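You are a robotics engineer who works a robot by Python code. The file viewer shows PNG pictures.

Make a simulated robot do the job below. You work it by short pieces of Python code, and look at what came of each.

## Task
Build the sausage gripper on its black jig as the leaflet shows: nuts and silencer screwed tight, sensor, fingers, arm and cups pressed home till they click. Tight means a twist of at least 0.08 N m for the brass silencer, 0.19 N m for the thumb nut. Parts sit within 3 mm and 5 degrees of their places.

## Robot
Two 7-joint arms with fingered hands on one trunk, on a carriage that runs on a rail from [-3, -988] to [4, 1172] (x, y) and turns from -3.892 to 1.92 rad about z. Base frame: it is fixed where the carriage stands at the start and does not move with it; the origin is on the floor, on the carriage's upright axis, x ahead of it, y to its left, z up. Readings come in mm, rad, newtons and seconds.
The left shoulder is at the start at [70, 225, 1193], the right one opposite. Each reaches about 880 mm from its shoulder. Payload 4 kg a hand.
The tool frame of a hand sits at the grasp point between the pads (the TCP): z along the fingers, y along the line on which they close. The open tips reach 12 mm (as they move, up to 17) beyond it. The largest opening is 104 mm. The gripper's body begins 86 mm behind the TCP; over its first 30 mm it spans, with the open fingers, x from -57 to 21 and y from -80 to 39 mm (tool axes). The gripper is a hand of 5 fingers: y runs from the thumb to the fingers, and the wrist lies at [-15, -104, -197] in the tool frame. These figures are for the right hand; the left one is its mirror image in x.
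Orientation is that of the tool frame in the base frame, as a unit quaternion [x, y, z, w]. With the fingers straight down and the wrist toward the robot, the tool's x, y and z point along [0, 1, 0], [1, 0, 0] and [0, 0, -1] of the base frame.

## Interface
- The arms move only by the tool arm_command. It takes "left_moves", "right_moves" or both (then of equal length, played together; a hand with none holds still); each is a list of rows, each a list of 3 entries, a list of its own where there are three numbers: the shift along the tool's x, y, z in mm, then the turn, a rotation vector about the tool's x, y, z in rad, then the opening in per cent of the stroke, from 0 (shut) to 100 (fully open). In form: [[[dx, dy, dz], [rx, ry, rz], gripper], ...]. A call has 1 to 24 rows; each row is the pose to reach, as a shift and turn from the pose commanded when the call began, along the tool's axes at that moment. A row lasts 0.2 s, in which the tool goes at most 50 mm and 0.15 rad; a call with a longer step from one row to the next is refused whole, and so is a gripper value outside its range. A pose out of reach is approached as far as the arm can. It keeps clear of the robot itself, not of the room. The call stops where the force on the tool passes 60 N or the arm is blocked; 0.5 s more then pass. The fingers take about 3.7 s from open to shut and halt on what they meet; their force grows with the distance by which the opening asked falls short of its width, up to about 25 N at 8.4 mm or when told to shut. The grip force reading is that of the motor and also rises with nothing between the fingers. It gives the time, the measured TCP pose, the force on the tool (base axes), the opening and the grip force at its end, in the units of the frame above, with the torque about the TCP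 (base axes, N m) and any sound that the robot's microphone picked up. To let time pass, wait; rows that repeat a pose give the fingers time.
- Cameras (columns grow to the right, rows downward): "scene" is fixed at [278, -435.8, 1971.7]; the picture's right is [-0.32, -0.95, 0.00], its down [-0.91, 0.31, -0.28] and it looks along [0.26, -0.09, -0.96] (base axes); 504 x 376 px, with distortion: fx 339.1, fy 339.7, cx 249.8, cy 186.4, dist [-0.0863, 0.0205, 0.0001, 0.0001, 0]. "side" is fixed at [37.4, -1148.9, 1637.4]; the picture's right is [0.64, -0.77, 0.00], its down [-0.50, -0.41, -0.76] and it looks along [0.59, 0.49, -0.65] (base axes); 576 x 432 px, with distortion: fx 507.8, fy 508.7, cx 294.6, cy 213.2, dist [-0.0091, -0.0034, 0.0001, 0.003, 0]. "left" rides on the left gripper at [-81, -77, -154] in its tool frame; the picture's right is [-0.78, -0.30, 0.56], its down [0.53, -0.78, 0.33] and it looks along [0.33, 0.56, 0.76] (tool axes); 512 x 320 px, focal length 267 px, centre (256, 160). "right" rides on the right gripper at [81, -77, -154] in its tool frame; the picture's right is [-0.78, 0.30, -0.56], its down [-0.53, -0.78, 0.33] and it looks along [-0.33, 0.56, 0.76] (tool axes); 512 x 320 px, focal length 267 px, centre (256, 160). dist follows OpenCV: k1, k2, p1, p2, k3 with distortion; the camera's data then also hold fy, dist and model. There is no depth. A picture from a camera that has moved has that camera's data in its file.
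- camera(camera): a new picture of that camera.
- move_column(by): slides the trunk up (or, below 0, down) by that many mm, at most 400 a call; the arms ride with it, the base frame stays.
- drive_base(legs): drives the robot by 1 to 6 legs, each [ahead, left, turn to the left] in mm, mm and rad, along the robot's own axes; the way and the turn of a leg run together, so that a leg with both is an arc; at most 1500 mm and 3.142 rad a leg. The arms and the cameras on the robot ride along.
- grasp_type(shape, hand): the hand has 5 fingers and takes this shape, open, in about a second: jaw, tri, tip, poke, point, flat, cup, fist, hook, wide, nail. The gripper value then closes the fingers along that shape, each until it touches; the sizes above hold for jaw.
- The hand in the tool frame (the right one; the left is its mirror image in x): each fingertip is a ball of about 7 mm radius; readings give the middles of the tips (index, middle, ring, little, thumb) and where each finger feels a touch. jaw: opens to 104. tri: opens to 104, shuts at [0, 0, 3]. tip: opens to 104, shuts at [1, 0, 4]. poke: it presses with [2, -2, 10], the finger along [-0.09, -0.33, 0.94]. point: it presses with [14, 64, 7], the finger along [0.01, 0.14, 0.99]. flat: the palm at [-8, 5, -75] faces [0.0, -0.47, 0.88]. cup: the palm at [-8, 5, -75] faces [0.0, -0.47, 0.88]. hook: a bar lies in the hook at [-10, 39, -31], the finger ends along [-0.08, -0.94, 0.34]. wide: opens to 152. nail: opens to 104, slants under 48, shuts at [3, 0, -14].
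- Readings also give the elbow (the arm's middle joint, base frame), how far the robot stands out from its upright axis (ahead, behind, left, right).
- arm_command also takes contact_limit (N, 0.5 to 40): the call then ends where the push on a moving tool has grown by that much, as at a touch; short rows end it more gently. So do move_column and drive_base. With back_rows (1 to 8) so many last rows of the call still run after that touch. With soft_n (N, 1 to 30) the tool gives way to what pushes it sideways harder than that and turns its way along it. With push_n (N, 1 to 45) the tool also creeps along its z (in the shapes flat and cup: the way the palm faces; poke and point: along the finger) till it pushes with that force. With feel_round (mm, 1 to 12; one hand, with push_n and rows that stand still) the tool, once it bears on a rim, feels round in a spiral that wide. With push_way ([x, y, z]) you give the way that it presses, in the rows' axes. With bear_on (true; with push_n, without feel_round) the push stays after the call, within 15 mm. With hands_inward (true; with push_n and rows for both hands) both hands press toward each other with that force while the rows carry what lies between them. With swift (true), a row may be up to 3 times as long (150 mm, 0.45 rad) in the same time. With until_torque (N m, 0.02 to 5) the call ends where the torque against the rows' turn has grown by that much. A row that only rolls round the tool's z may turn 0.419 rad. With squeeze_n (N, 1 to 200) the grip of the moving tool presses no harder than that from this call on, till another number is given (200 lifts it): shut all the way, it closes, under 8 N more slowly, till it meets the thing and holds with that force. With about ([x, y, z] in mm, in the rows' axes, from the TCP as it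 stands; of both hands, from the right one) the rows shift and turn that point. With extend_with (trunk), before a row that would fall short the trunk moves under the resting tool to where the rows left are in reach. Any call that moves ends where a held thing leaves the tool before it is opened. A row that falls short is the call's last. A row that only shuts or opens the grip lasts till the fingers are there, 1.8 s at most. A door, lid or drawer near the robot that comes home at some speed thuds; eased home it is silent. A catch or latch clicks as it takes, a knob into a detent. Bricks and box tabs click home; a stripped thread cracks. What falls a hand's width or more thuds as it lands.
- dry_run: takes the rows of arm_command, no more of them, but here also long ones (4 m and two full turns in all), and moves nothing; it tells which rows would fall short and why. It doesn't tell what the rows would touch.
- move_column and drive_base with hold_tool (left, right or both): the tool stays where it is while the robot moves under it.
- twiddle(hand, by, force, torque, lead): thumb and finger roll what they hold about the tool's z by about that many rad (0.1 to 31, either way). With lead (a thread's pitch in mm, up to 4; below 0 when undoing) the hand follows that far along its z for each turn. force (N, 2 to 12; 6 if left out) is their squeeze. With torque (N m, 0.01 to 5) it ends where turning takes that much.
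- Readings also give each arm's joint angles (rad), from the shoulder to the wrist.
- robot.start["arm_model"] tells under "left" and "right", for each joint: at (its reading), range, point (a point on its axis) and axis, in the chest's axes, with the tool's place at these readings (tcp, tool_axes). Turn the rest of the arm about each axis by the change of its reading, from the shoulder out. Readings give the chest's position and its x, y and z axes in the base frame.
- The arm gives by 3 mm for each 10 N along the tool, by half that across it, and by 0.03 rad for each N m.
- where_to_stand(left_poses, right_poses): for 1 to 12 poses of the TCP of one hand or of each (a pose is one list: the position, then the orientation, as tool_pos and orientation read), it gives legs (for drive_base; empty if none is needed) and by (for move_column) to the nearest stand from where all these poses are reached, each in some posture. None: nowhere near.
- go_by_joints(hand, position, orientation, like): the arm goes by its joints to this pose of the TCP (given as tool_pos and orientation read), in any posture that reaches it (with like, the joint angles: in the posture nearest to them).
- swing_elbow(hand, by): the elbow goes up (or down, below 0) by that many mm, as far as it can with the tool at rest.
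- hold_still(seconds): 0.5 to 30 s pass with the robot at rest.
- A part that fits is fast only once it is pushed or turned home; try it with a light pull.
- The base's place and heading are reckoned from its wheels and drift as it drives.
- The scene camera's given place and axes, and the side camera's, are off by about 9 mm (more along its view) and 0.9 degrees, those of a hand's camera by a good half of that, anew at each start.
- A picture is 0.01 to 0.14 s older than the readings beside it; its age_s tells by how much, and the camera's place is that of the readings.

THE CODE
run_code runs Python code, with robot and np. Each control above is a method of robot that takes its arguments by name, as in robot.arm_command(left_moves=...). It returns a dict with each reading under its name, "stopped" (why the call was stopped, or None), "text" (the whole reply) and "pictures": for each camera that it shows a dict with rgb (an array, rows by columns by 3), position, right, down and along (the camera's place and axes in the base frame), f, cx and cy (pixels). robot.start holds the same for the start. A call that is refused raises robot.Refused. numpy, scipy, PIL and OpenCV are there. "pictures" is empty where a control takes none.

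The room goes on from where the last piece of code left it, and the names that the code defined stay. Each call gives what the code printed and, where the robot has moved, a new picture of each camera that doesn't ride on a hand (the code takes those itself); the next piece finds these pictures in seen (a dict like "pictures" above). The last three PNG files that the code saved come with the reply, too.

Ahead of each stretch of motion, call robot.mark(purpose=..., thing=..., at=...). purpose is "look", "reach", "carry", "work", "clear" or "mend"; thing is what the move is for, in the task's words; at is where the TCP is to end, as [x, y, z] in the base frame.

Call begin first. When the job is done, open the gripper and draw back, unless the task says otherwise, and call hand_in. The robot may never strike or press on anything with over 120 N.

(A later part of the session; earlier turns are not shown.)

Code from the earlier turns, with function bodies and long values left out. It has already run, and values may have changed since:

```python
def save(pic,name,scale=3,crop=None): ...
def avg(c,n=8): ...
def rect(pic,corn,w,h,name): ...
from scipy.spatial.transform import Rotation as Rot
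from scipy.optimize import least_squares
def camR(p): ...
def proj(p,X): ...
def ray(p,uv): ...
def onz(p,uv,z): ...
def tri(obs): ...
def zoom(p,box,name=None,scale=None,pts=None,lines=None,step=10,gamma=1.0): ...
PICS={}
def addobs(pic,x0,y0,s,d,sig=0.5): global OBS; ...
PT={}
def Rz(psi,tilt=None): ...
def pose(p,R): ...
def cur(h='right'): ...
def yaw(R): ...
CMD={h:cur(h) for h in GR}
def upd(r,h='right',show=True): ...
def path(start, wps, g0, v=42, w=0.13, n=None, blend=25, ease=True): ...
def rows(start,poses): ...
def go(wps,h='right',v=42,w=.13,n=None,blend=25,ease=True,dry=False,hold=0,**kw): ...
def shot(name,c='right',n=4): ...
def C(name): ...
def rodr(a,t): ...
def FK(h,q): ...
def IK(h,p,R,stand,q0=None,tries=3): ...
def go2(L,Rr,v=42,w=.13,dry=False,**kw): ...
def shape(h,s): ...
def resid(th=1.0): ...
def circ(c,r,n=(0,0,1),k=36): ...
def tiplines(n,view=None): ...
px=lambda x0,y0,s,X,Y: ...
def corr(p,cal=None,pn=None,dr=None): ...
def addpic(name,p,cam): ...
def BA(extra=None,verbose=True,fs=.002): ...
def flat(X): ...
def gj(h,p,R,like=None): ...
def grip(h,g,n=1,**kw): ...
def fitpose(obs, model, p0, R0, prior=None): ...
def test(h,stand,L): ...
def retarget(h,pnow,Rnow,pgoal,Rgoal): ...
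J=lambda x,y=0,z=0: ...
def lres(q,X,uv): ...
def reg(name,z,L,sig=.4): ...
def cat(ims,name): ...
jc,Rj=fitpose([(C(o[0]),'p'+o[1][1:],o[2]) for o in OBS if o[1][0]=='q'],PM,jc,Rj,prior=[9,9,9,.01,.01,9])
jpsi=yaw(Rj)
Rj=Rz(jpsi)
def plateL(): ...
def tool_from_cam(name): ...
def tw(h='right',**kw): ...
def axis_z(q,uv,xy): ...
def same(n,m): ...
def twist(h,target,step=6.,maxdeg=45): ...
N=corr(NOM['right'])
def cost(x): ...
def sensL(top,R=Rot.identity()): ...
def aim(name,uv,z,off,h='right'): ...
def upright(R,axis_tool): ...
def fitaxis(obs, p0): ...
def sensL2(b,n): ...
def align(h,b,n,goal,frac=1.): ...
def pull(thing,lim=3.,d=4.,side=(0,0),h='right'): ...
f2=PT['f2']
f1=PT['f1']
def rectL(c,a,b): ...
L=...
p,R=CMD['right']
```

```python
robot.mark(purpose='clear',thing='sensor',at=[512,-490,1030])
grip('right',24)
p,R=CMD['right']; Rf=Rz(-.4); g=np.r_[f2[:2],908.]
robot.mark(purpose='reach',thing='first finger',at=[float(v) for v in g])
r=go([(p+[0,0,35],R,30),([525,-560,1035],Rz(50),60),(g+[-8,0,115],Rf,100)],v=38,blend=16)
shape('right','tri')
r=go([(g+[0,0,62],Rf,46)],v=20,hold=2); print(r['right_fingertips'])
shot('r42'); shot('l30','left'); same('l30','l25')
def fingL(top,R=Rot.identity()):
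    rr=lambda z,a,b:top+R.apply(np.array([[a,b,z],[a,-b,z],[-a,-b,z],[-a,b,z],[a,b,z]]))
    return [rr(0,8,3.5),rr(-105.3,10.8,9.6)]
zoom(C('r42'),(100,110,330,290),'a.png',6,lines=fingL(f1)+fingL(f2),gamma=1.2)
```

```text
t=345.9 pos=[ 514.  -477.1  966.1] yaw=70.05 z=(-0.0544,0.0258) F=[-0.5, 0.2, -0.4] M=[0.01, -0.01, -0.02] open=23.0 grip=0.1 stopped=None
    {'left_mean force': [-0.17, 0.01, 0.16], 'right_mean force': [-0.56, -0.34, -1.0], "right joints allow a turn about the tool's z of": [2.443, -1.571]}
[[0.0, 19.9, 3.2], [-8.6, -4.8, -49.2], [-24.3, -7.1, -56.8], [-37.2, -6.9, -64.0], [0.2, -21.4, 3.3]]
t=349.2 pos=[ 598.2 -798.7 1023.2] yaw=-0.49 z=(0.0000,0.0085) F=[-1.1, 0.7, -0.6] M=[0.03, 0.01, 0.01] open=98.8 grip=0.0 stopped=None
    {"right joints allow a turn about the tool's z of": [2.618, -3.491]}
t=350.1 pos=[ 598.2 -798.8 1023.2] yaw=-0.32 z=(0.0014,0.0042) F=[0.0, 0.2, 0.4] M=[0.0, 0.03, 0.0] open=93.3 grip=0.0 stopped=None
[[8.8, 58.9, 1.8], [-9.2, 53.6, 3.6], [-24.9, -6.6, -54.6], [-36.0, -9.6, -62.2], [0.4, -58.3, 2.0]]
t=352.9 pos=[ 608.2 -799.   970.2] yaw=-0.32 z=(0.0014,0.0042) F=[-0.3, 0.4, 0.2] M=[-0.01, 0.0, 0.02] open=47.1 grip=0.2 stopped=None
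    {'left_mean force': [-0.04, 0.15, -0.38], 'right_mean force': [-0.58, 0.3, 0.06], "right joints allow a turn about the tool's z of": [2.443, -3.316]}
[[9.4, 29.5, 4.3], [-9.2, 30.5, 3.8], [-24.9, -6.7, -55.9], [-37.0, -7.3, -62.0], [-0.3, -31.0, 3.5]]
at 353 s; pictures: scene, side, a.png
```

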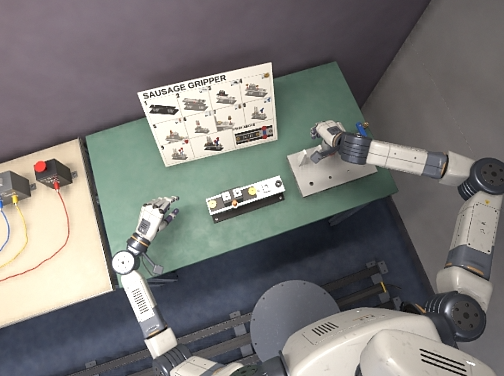

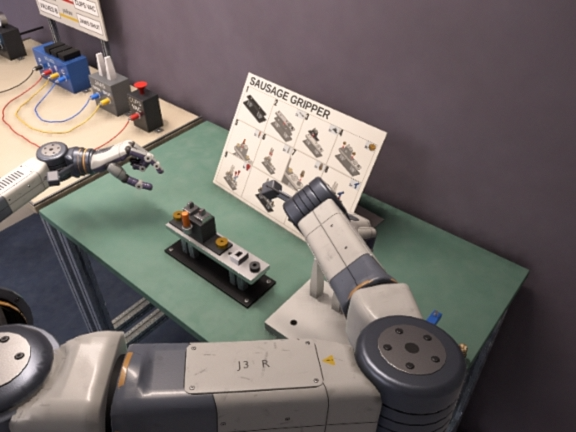

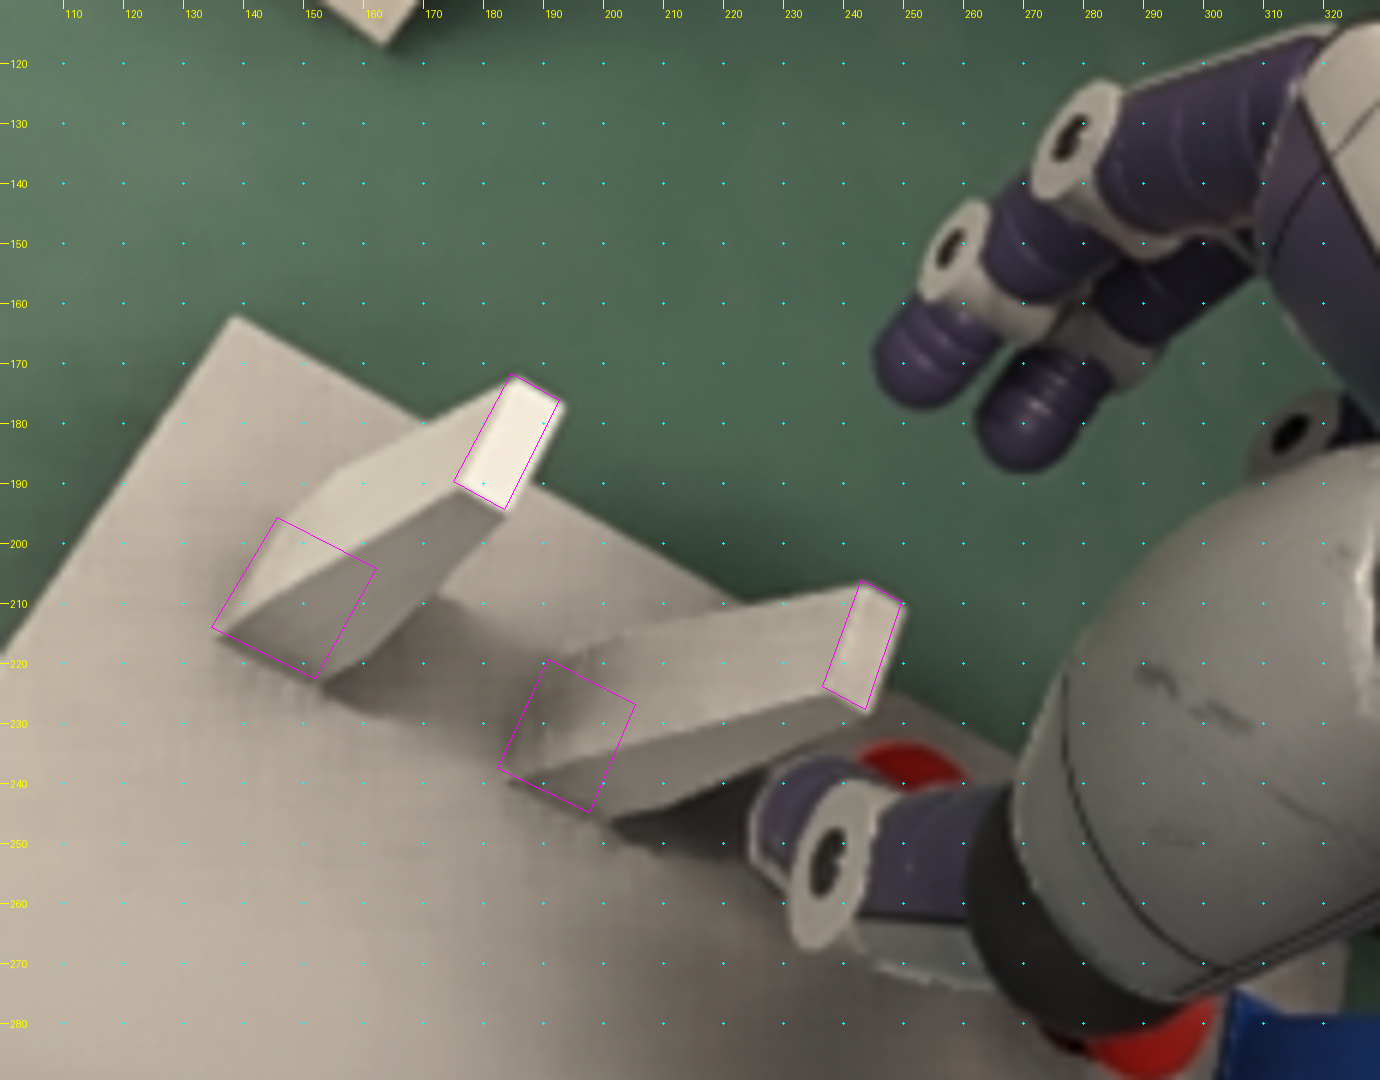

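```python
def sync(name,h='right'):
    tl,tR=tool_from_cam(name); p=(tl+cur(h)[0])/2; print('sync',p-CMD[h][0],np.degrees((cur(h)[1]*CMD[h][1].inv()).as_rotvec())); CMD[h]=(p,cur(h)[1])
sync('r42')
g=aim('r42',px(100,110,6,865,647),f2[2],[0,-.3,-43]); print(g)
r=go([(g+[0,0,52],Rf,42),(g,Rf,36)],v=9,blend=4,contact_limit=4)
shot('r43')
zoom(C('r43'),(170,130,330,280),'a.png',7,lines=fingL(f1)+fingL(f2),gamma=1.)
```

```text
sync [1.44 6.07 0.9 ] [ 0.24 -0.08  0.08]
seen [ 605.55 -804.94  948.82] in tool [-7.21 -0.86 22.76] tool [ 606.48 -797.83  971.61] read [ 608.2 -799.   970.2] cmd [ 607.34 -798.42  970.9 ]
[ 606.68 -805.36  905.12]
t=356.3 pos=[ 606.7 -805.5  905. ] yaw=-0.16 z=(-0.0014,-0.0042) F=[0.5, -0.3, -0.4] M=[0.0, 0.03, -0.02] open=38.3 grip=0.1 stopped=None
    {"right joints allow a turn about the tool's z of": [2.443, -3.142]}
at 356 s; pictures: scene, side, a.png
```

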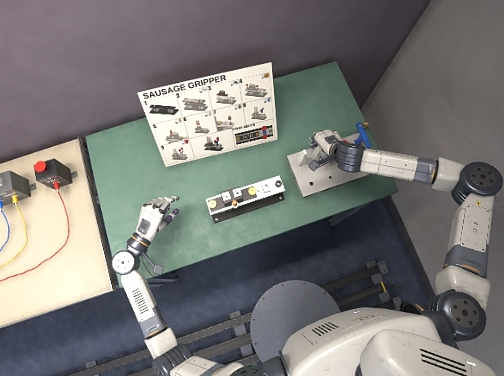

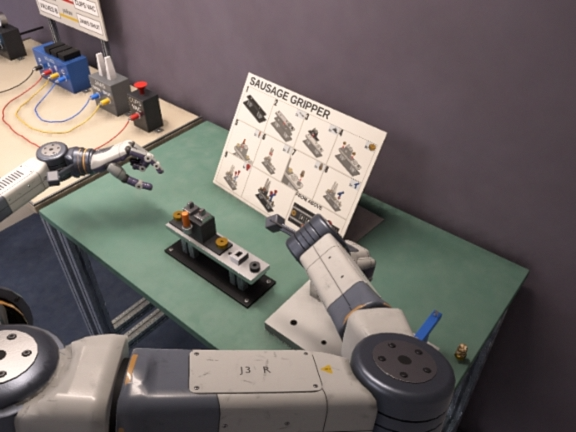

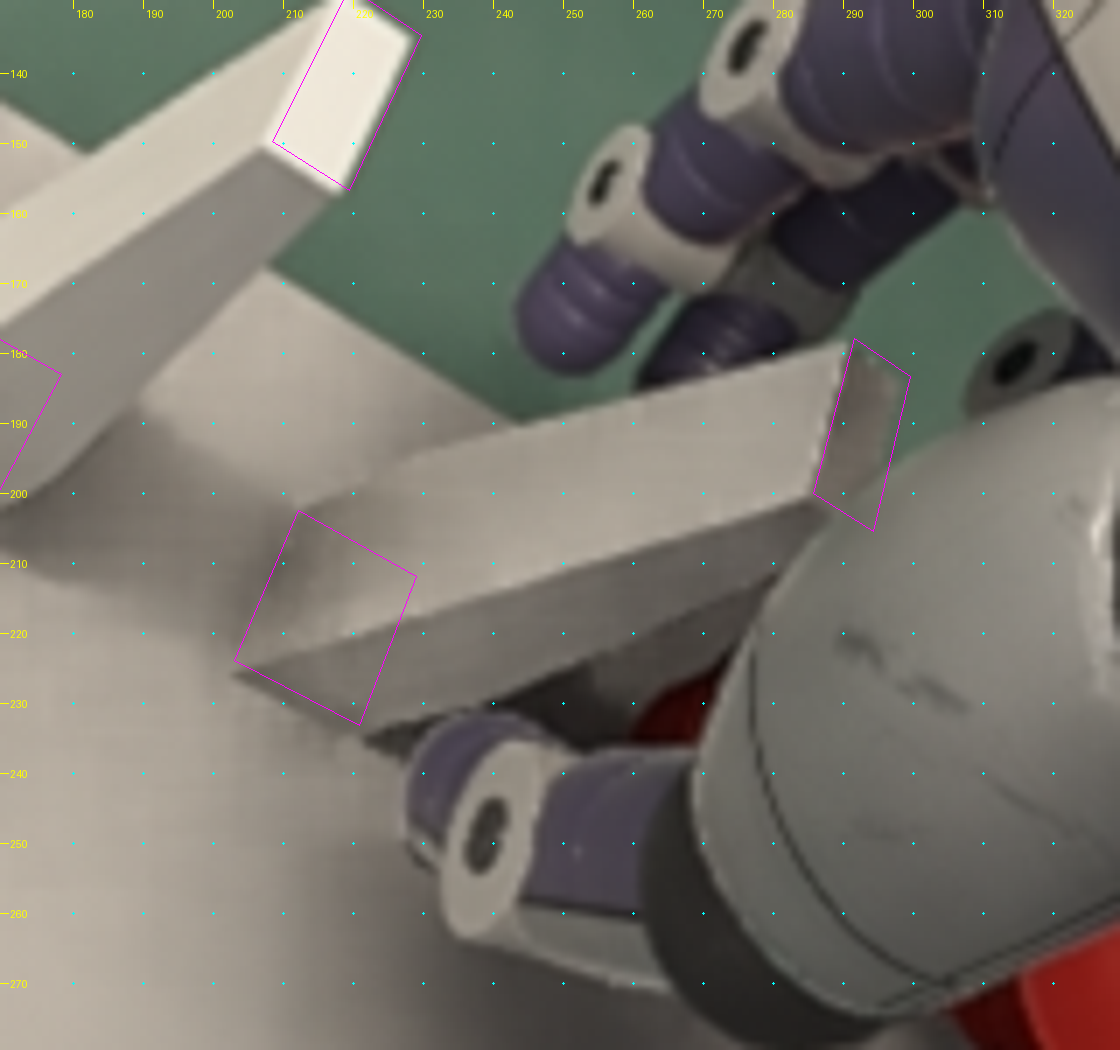

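```python
print(onz(N,px(170,130,7,856,436),-43.8))
grip('right',0,3,squeeze_n=10)
shot('r44')
T2=J(45+17.5,0,0); T1=J(45-17.5,0,0); print(T2,PT['aT2'],T1,PT['aT1'])
robot.mark(purpose='carry',thing='first finger',at=[float(T2[0]),float(T2[1]),1016])
p,R=CMD['right']
r=go([(p+[0,0,32],R)],v=6,contact_limit=8); print(r['right_fingertips'])
shot('r45')
cat([zoom(C(n),(175,150,315,270),None,5) for n in ['r44','r45']],'a.png')
```

```text
[  0.17   1.08 -43.8 ]
t=358.6 pos=[ 606.9 -805.5  905.1] yaw=-0.49 z=(-0.0000,-0.0028) F=[-0.4, -0.4, 0.7] M=[-0.02, 0.04, -0.04] open=16.0 grip=6.3 stopped=None
    {'left_mean force': [0.17, -0.02, 0.09], 'right_mean force': [0.11, 0.03, 0.47], 'right_touch': [[7.5, 9.5, 3.5], [-5.1, 11.0, 4.8], None, None, [0.0, -11.1, 3.5]], "right joints allow a turn about the tool's z of": [2.443, -3.142]}
[[8.5, 14.5, 4.8], [-8.4, 14.1, 4.0], [-25.9, -7.3, -64.0], [-36.4, -6.6, -68.8], [-0.6, -17.7, 3.4]]
[ 547.57 -462.26  891.91] [ 546.35 -461.42  971.73] [ 547.34 -497.26  891.91] [ 545.69 -496.96  972.54]
t=360.6 pos=[ 606.2 -806.4  938. ] yaw=-0.49 z=(-0.0000,-0.0028) F=[-0.2, -0.4, 0.4] M=[0.02, 0.0, -0.01] open=16.5 grip=7.4 stopped=None
    {'right_touch': [[7.7, 8.7, 3.5], [-4.5, 10.9, 6.0], None, None, [-0.3, -10.9, 2.8]], "right joints allow a turn about the tool's z of": [2.443, -3.316]}
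[[8.5, 14.5, 4.8], [-8.4, 14.1, 4.0], [-25.2, -3.8, -66.0], [-37.4, -5.3, -71.5], [0.5, -17.4, 2.2]]
at 361 s; pictures: scene, side, a.png
```

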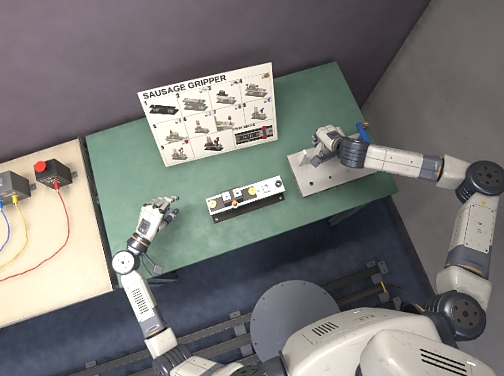

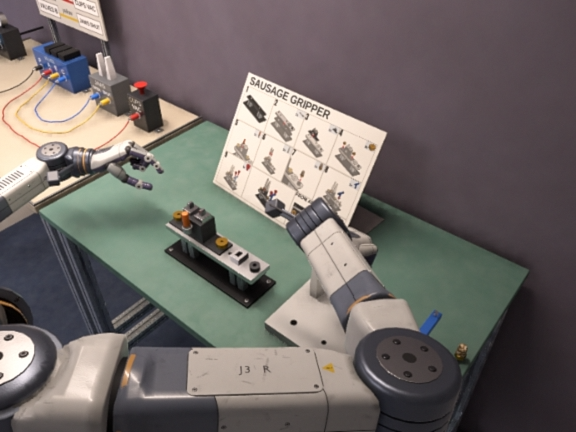

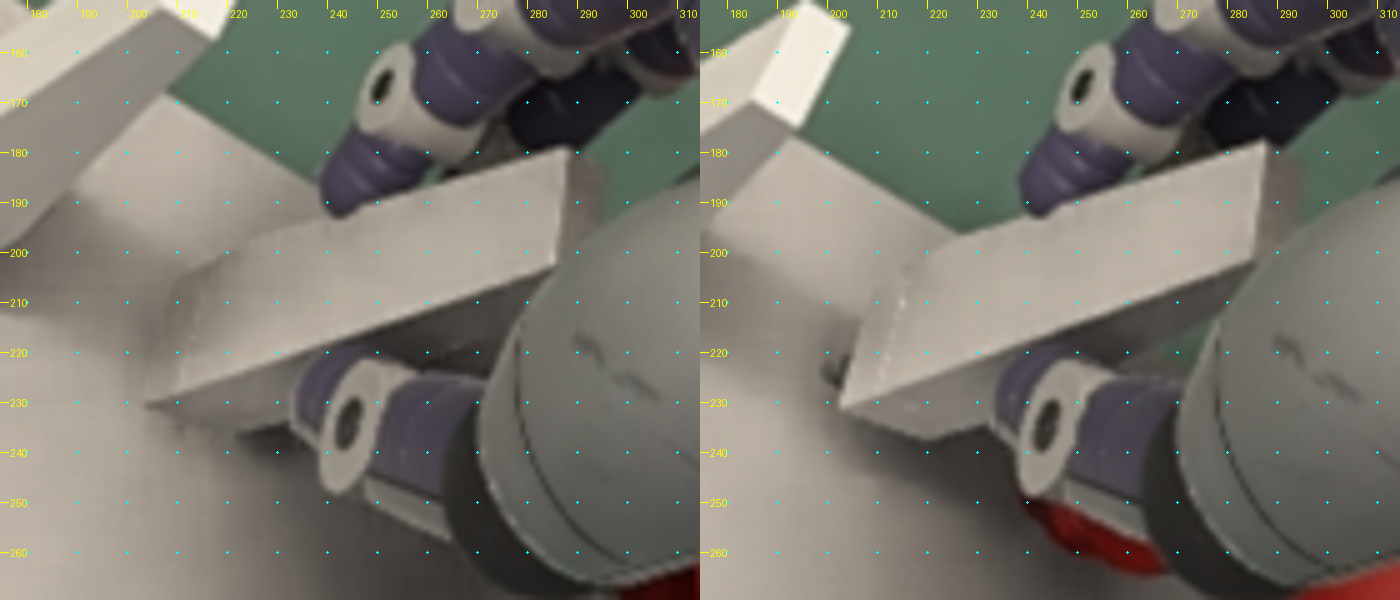

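```python
z42=(100,110,6); z43=(170,130,7)
reg('r42',z42,[(f2,(865,647)),(f1,(510,447)),(PT['yFL'],(234,314))])
for v in [(216,637),(322,689)]: print(onz(C('r42'),px(*z42,*v),843.5)-f1)
for v in [(506,782),(608,826)]: print(onz(C('r42'),px(*z42,*v),843.5)-f2)
FM={}
for nx,sx in (('L',1),('R',-1)):
    for ny,sy in (('F',1),('N',-1)):
        FM['t'+ny+nx]=np.array([3.5*sx,8*sy,-105.3]); FM['b'+ny+nx]=np.array([10*sx,11*sy,0.]); FM['m'+ny+nx]=np.array([10*sx,11*sy,-30.])
def fL(p,R):
    X=lambda ks:p+R.apply([FM[k] for k in ks]); o=['NL','NR','FR','FL','NL']
    return [X(['t'+k for k in o]),X(['b'+k for k in o])]+[X([a+k for a in 'tmb']) for k in o[:4]]
z=(175,150,5)
o=dict(tFL=(566,142),tNL=(553,260),tFR=(603,167),bNL=(138,408),bNR=(228,441))
fp,fR=fitpose([(N,k,px(*z,*v)) for k,v in o.items()],FM,np.array([0,0,61.5]),Rot.identity(),prior=[5,5,.7,9,9,20])
q=dict(N); q['rgb']=PICS['r45']['rgb']; zoom(q,(175,150,315,270),'a.png',8,lines=fL(fp,fR))
JZ=62.  # jaw top above the plate
goal=np.r_[(T2[:2]+PT['aT2'][:2])/2,jc[2]+JZ]
R1=Rj*fR.inv(); g=goal+[0,0,30]-R1.apply(fp); print(g,yaw(R1))
p,R=CMD['right']
W=[(np.r_[p[:2],1045],R),([560,-640,1090],R1),(g+[0,0,32],R1),(g,R1)]
go(W,dry=True,v=34,blend=16)
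```

```text
reg r42 [-0.17 -0.58 -0.07 -0.46  0.12 -0.5 ] res [-0.05  0.19  0.01 -0.24  0.01 -0.02]
[ -11.26    8.82 -105.32]
[ -11.4   -10.79 -105.32]
[ -11.76    7.73 -105.32]
[ -10.96  -13.47 -105.32]
fit shift [-0.11 -2.82  0.46] rot deg [ 2.08 -0.33 -7.84] rms 0.43
[ 547.49 -462.32 1045.93] -8.243801004193928
17 rows: every row is in reach
right fingertips at the last pose, as now bent (base frame): [[563.0, -456.0, 1041.0], [561.0, -474.0, 1041.0], [538.0, -487.0, 1110.0], [535.0, -499.0, 1115.0], [531.0, -461.0, 1041.0]]
at 361 s; pictures: scene, side, a.png
```

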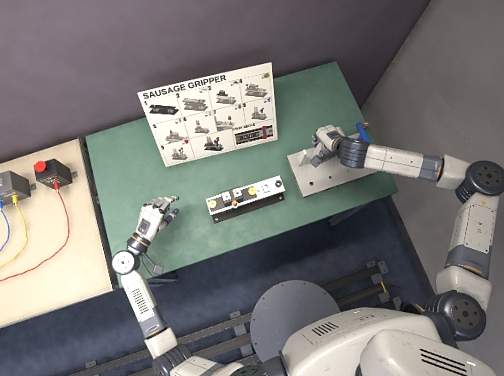

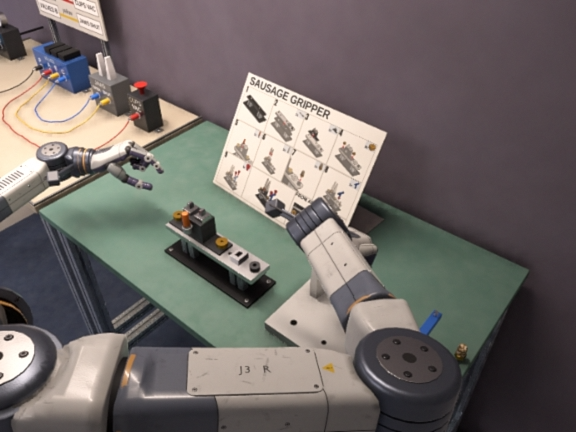

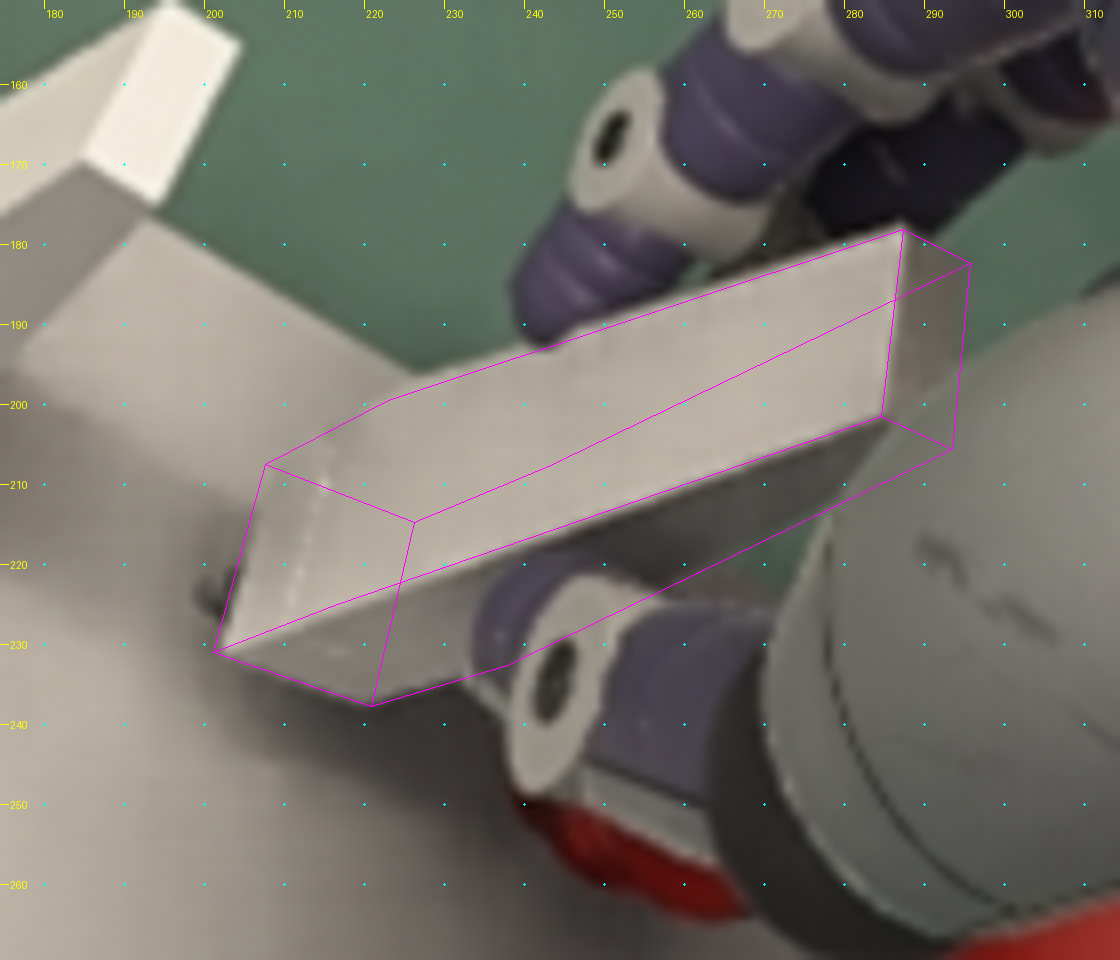

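```python
r=go(W,v=34,blend=16); print(r['right_joint angles'],r['right_fingertips'])
shot('r46'); shot('l31','left'); same('l31','l25'); shot('s16','side')
def jawL():
    rr=lambda x,a,b,z:np.array([J(x-a,-b,z),J(x+a,-b,z),J(x+a,b,z),J(x-a,b,z),J(x-a,-b,z)])+BO
    return [rr(x,12,14,JZ) for x in (62.5,27.5)]+[rr(x,4,7,JZ) for x in (62.5,27.5)]+[rr(45,31,19,54.5)]
BO=np.array([-1.2,.4,0])
tl,tR=tool_from_cam('r46'); L=fL(tl+tR.apply(fp),tR*fR)
zoom(C('r46'),(165,165,305,275),'a.png',8,lines=jawL()+L,gamma=.8)
cat([zoom(C('l31'),(355,0,455,145),None,7,lines=jawL()+L,gamma=.8),zoom(C('l31'),(355,0,455,145),None,7,gamma=.8)],'b.png')
zoom(C('r46'),(165,165,305,275),'c.png',8,gamma=.8)
```

```text
t=364.4 pos=[ 547.  -462.6 1044.5] yaw=-8.28 z=(0.0358,0.0045) F=[-0.7, 0.6, -0.9] M=[0.0, -0.02, -0.01] open=15.5 grip=7.0 stopped=None
    {'right_touch': [[7.4, 8.7, 4.4], [-4.3, 10.6, 4.3], None, None, [1.1, -11.2, 2.4]], "right joints allow a turn about the tool's z of": [0.873, -2.793]}
[1.595, -0.066, -1.621, 1.48, 0.922, -1.597, 1.696] [[8.5, 14.5, 4.8], [-8.2, 13.2, 3.1], [-25.2, -3.8, -66.0], [-37.4, -5.3, -71.5], [0.5, -17.4, 2.2]]
at 364 s; pictures: scene, side, a.png, b.png, c.png
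```

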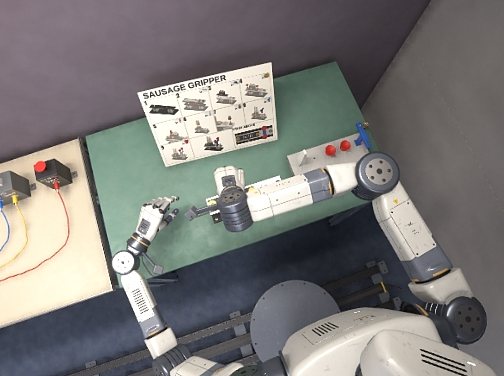

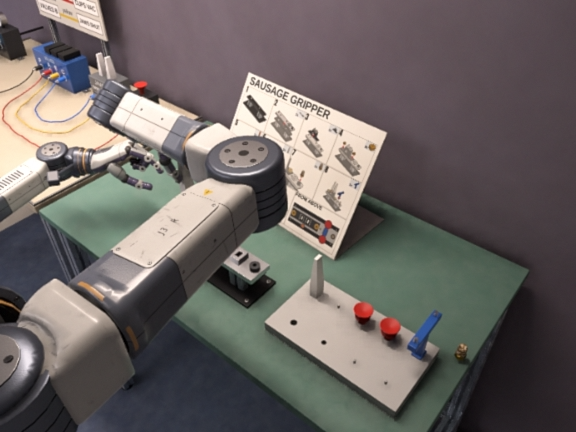

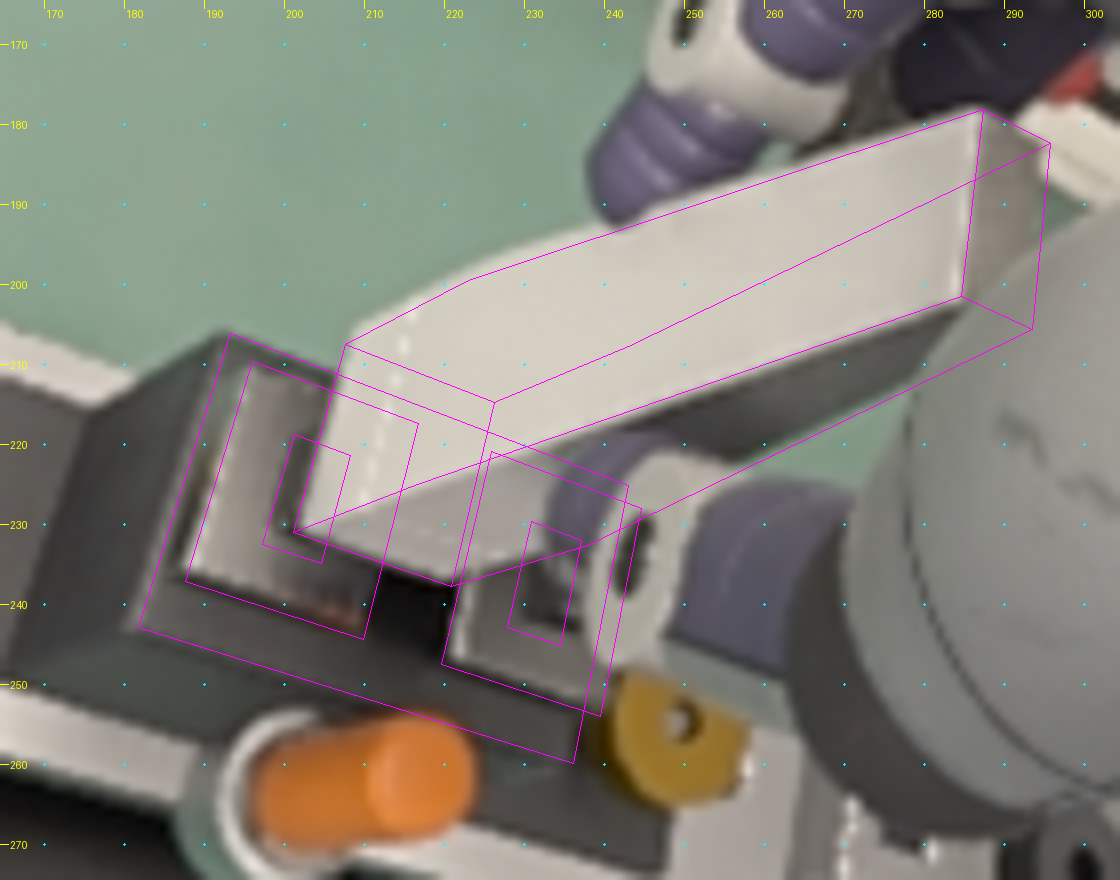

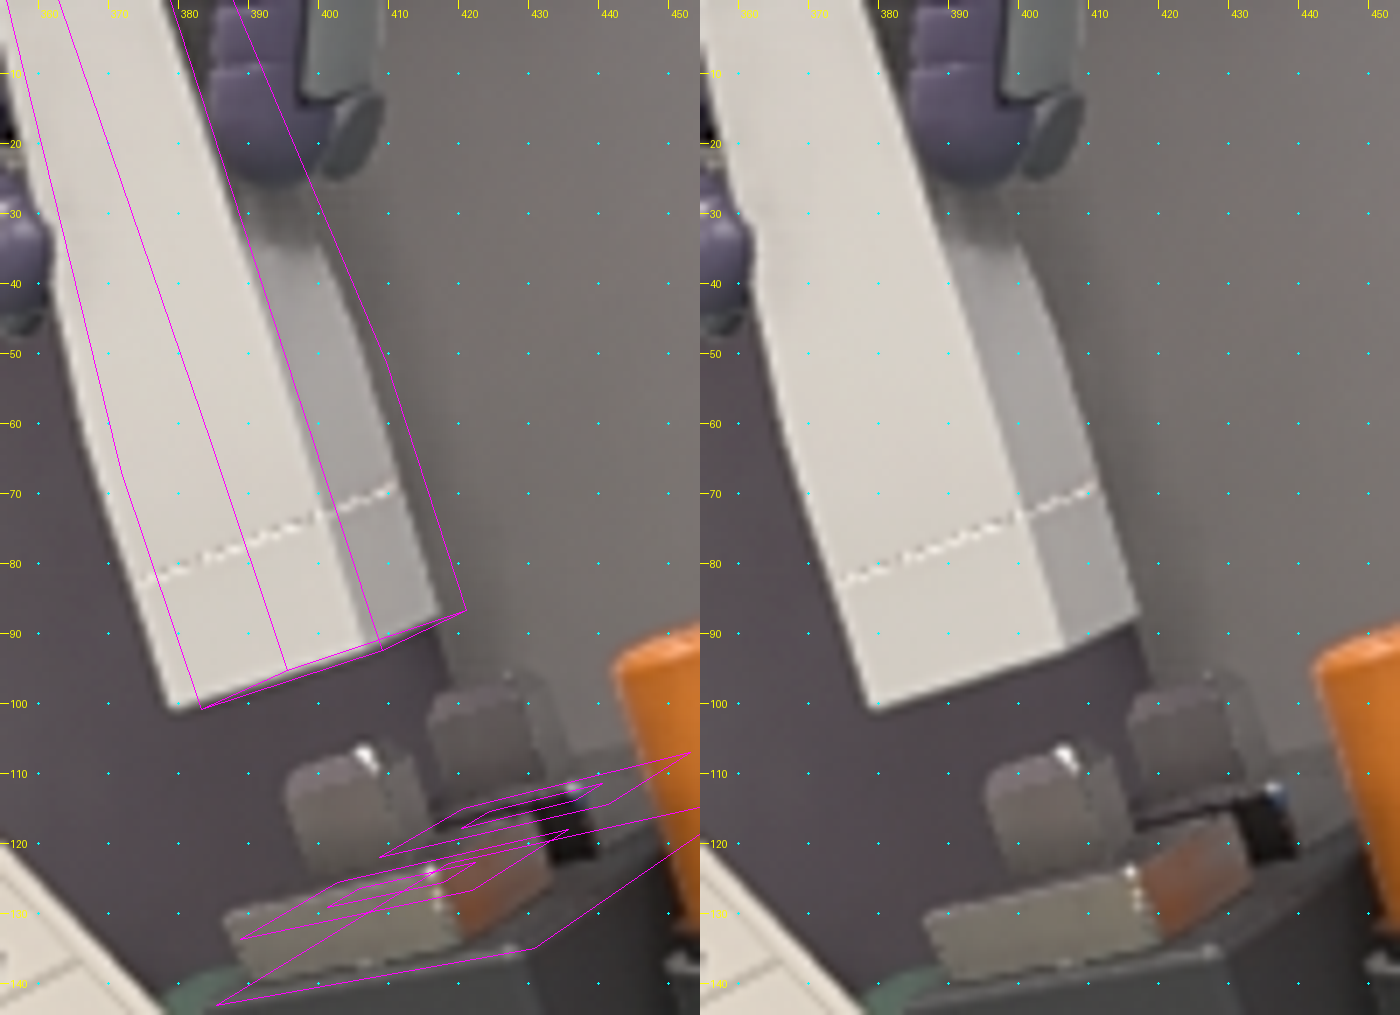

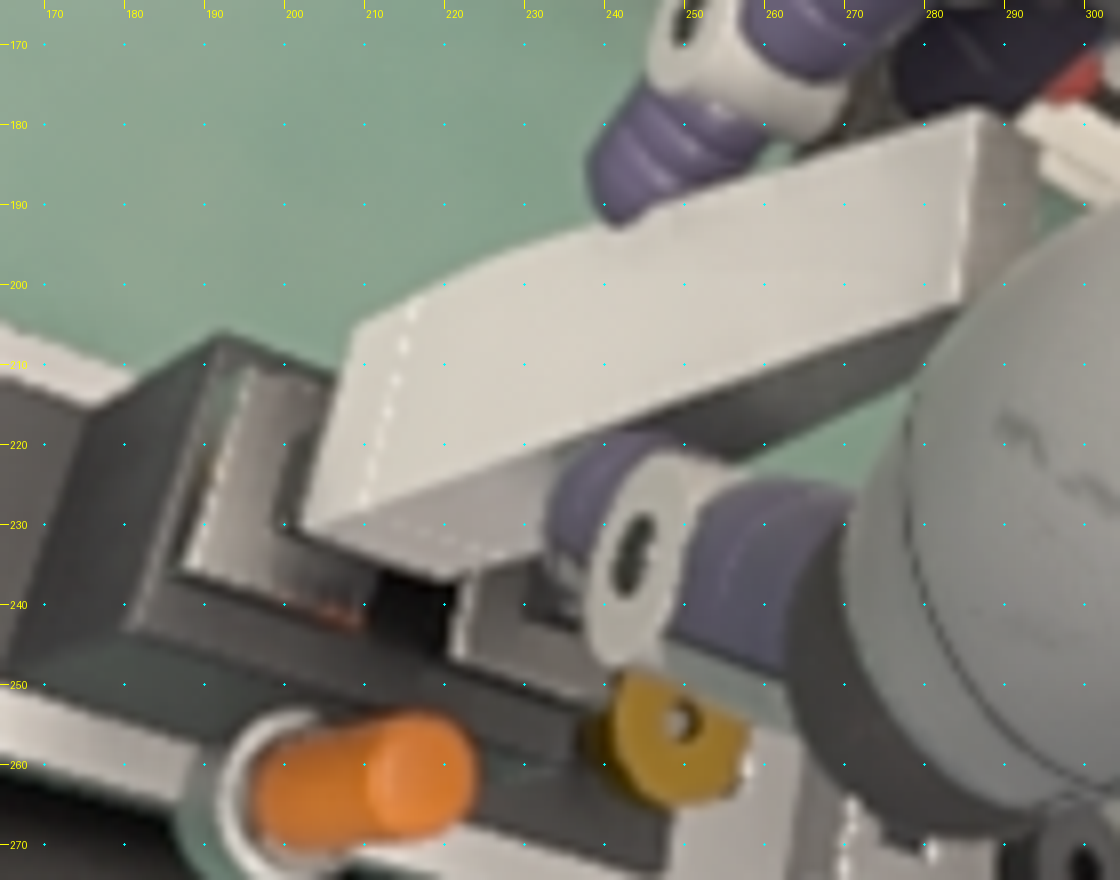

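```python
zr=(165,165,8); zl=(355,0,7)
def st(a,b,A,B,zr,zl):
    o={}
    for k in A:
        o[k],e=tri([(C(a),px(*zr,*A[k])),(C(b),px(*zl,*B[k]))]); print(k,o[k],e)
    return o
X=st('r46','l31',dict(jNL=(189,567),jFL=(245,366),jNR=(361,627),NL=(300,526),FL=(353,328),NR=(444,581)),dict(jFL=(222,916),jNL=(431,872),jNR=(527,813),FL=(169,711),NL=(367,648),NR=(441,615)),zr,zl)
print((X['jFL']+X['jNR'])/2,(X['FL']+X['NR'])/2,X['jFL']-X['jNL'],X['jNL']-X['jNR'],X['FL']-X['NL'],X['NL']-X['NR'])
for k in list(FM):
    if k[0] in 'bm': FM[k]=np.array([9*np.sign(FM[k][0]),12*np.sign(FM[k][1]),0 if k[0]=='b' else -34.])
JZ=64.5
JC=lambda x,sx,sy:J(x+12*sx,13*sy,JZ)+BO
reg('r46',zr,[(JC(62.5,1,-1),(189,567)),(JC(62.5,1,1),(245,366)),(JC(62.5,-1,-1),(361,627)),(JC(27.5,1,-1),(455,657))])
reg('l31',zl,[(JC(62.5,1,-1),(431,872)),(JC(62.5,1,1),(222,916)),(JC(62.5,-1,-1),(527,813))])
def fitpose(obs,model,p0,R0,prior=None):
    def f(x):
        R=Rot.from_rotvec(x[3:]/100)*R0
        r=[lres(q,p0+x[:3]+R.apply(model[k] if isinstance(k,str) else [model[j] for j in k]),uv) for q,k,uv in obs]
        if prior is not None: r.append(.5*x/np.array(prior))
        return np.concatenate(r)
    s=least_squares(f,np.zeros(6)); print('fit shift',s.x[:3],'rot deg',np.degrees(s.x[3:]/100),'rms',np.sqrt(np.mean(s.fun**2)).round(2))
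    return p0+s.x[:3],Rot.from_rotvec(s.x[3:]/100)*R0
goal=J(62.5,0,JZ)+BO
ob=[(C('r46'),k,px(*zr,*v)) for k,v in dict(bNL=(300,526),bFL=(353,328),bNR=(444,581),tFL=(975,108),tNL=(955,301),tFR=(1040,143)).items()]
ob+=[(C('l31'),k,px(*zl,*v)) for k,v in {'bFL':(169,711),'bNL':(367,648),'bNR':(441,615),('tNL','mNL'):(161,2),('tFL','mFL'):(8,60)}.items()]
wp,wR=fitpose(ob,FM,goal,Rj)
```

```text
jNL [ 534.41 -447.92  957.31] [-0.25 -1.36  0.98 -0.23]
jFL [ 559.23 -447.36  957.71] [-0.25 -1.17  0.93 -0.17]
jNR [ 533.9  -470.9   957.49] [-0.23 -1.37  0.98 -0.25]
NL [ 535.16 -450.51  983.22] [-0.11 -0.6   0.47 -0.11]
FL [ 558.8  -450.01  983.52] [-0.25 -1.15  0.97 -0.17]
NR [ 535.12 -468.68  982.97] [-0.22 -1.27  0.97 -0.24]
[ 546.56 -459.13  957.6 ] [ 546.96 -459.35  983.24] [24.82  0.56  0.4 ] [ 0.51 22.98 -0.18] [23.64  0.5   0.3 ] [ 0.04 18.18  0.25]
reg r46 [ 0.64  0.13  0.35 -0.   -0.88 -0.22] res [-0.11  0.36  0.7  -0.26  0.79  0.23 -1.26 -0.33]
reg l31 [ 1.16 -0.29 -1.08 -0.39 -1.96  0.12] res [ 0.2  -0.17 -0.27  0.29  0.24 -0.16]
fit shift [ 0.01  0.68 26.2 ] rot deg [-0.31 -0.97  1.32] rms 0.51
at 364 s; pictures: none, as the robot has not moved
```

```python
gp,gR=retarget('right',wp-[0,.4,0],wR,goal,Rz(jpsi+.8)); print(gp-CMD['right'][0])
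robot.mark(purpose='work',thing='first finger',at=[float(v) for v in gp])
r=go([(gp+[0,0,20],gR),(gp+[0,0,-4],gR)],v=2,blend=1,ease=False,contact_limit=6); print(r['right_fingertips'])
shot('r47'); shot('l32','left'); same('l32','l31')
cat([zoom(C('r47'),(175,155,305,275),None,6,gamma=.8),zoom(C('l32'),(365,20,455,155),None,6,gamma=.8)],'a.png')
```

```text
[  1.06  -0.63 -26.23]
t=368.4 pos=[ 548.6 -462.7 1020.1] yaw=-8.77 z=(0.0219,0.0082) F=[-1.5, 0.5, 2.2] M=[0.05, -0.01, 0.01] open=14.3 grip=9.7 stopped=stopped in row 16 (right hand): the force on the tool changed by as much as was asked; the commanded pose now lies on the row's line, as far along as the tool got
    {'right_touch': [[7.8, 10.3, 3.8], [-4.1, 11.3, 2.8], None, None, [0.8, -11.0, 4.3]], "right joints allow a turn about the tool's z of": [0.873, -2.618], 'heard': 'snap', 'stopped in row 16 (right hand)': "the force on the tool changed by as much as was asked; the commanded pose now lies on the row's line, as far along as the tool got"}
[[8.5, 14.5, 4.8], [-8.9, 12.3, 2.8], [-25.2, -3.8, -66.0], [-37.4, -5.3, -71.5], [-0.3, -16.7, 2.9]]
at 368 s; pictures: scene, side, a.png
```

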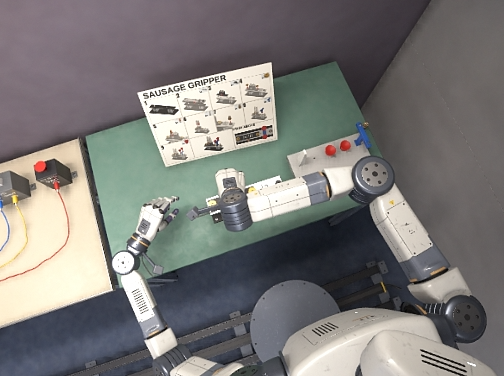

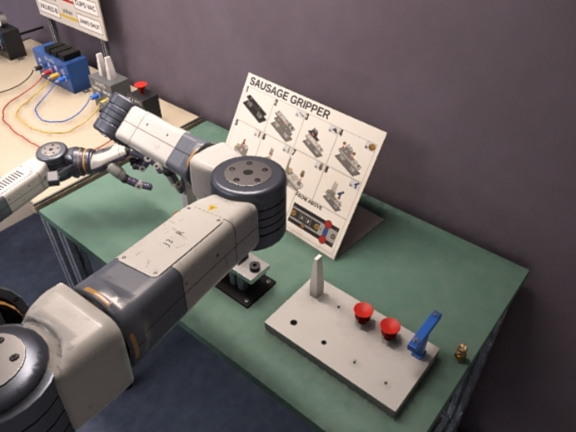

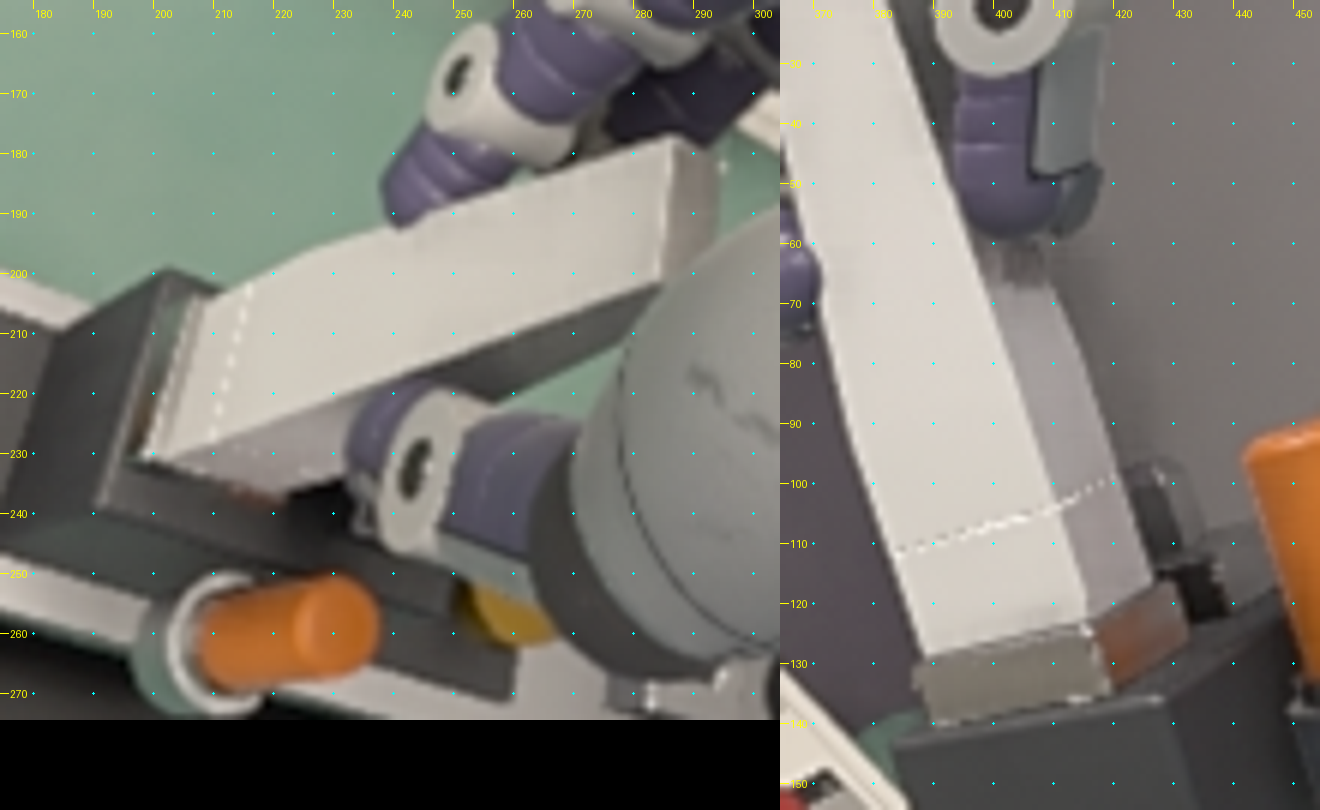

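```python
p,R=CMD['right']
r=go([(p+[0,0,2.6],R)],n=3,ease=False,hold=2)
shot('l33','left'); same('l33','l31')
cat([zoom(C(n),(365,60,455,155),None,7,gamma=.8) for n in ['l32','l33']],'a.png')
```

```text
t=369.7 pos=[ 548.  -463.6 1019.5] yaw=-8.77 z=(0.0219,0.0082) F=[-0.1, 1.4, -3.0] M=[-0.01, -0.01, -0.01] open=13.5 grip=10.3 stopped=None
    {'left_mean force': [-0.48, 0.26, 0.02], 'right_mean force': [-1.07, 1.96, -3.51], 'right_touch': [[8.7, 8.8, 3.6], [-3.1, 10.1, 3.9], None, None, [0.8, -10.9, 3.2]], "right joints allow a turn about the tool's z of": [0.873, -2.618]}
at 370 s; pictures: scene, side, a.png
```

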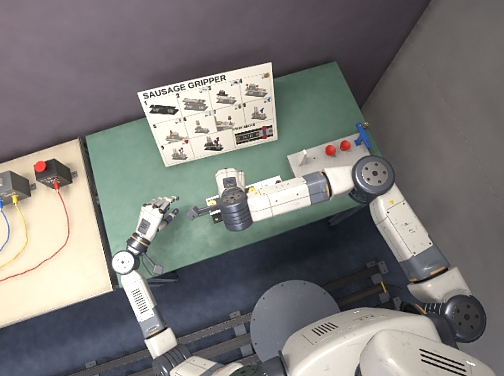

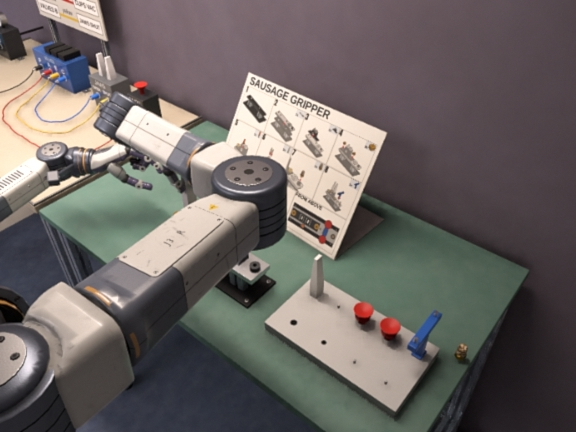

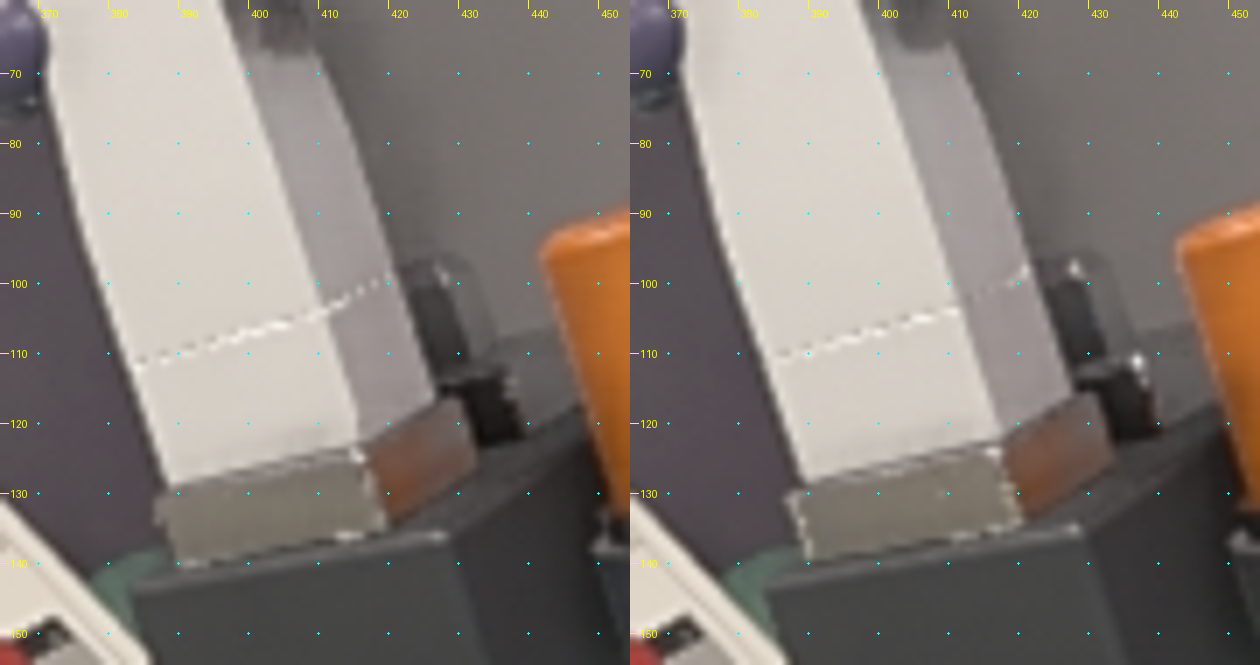

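```python
robot.mark(purpose='clear',thing='first finger',at=[548,-465,1090])
grip('right',36)
p,R=CMD['right']; g=np.r_[f1[:2],906.]
robot.mark(purpose='reach',thing='second finger',at=[float(v) for v in g])
r=go([(p+[0,0,75],R,40),([570,-590,1085],Rz(-5),42),(g+[0,0,110],Rf,42),(g+[0,0,64],Rf,42)],v=34,blend=14)
shot('r48'); sync('r48')
zoom(C('r48'),(170,150,330,290),'a.png',7,lines=fL(np.r_[f1[:2],843.5],Rf),gamma=1.2)
```

```text
t=372.1 pos=[ 548.  -463.7 1019.5] yaw=-8.77 z=(0.0206,0.0098) F=[-0.1, 0.8, -0.4] M=[-0.02, -0.01, 0.0] open=36.6 grip=0.1 stopped=None
    {'left_mean force': [-0.27, -0.13, 0.06], 'right_mean force': [-0.19, 0.26, -0.11], "right joints allow a turn about the tool's z of": [0.873, -2.618]}
[[8.6, 26.4, 4.6], [-8.8, 26.2, 4.3], [-25.1, -7.4, -57.3], [-37.0, -6.9, -62.4], [0.3, -26.9, 3.0]]
t=375.6 pos=[ 606.6 -752.3  966.5] yaw=-0.49 z=(-0.0042,-0.0014) F=[-0.2, -0.3, 0.2] M=[0.03, 0.01, -0.03] open=41.7 grip=0.0 stopped=None
    {"right joints allow a turn about the tool's z of": [2.269, -3.316]}
sync [-0.03 -2.19 -2.62] [-0.08  0.24 -0.09]
at 376 s; pictures: scene, side, a.png
```

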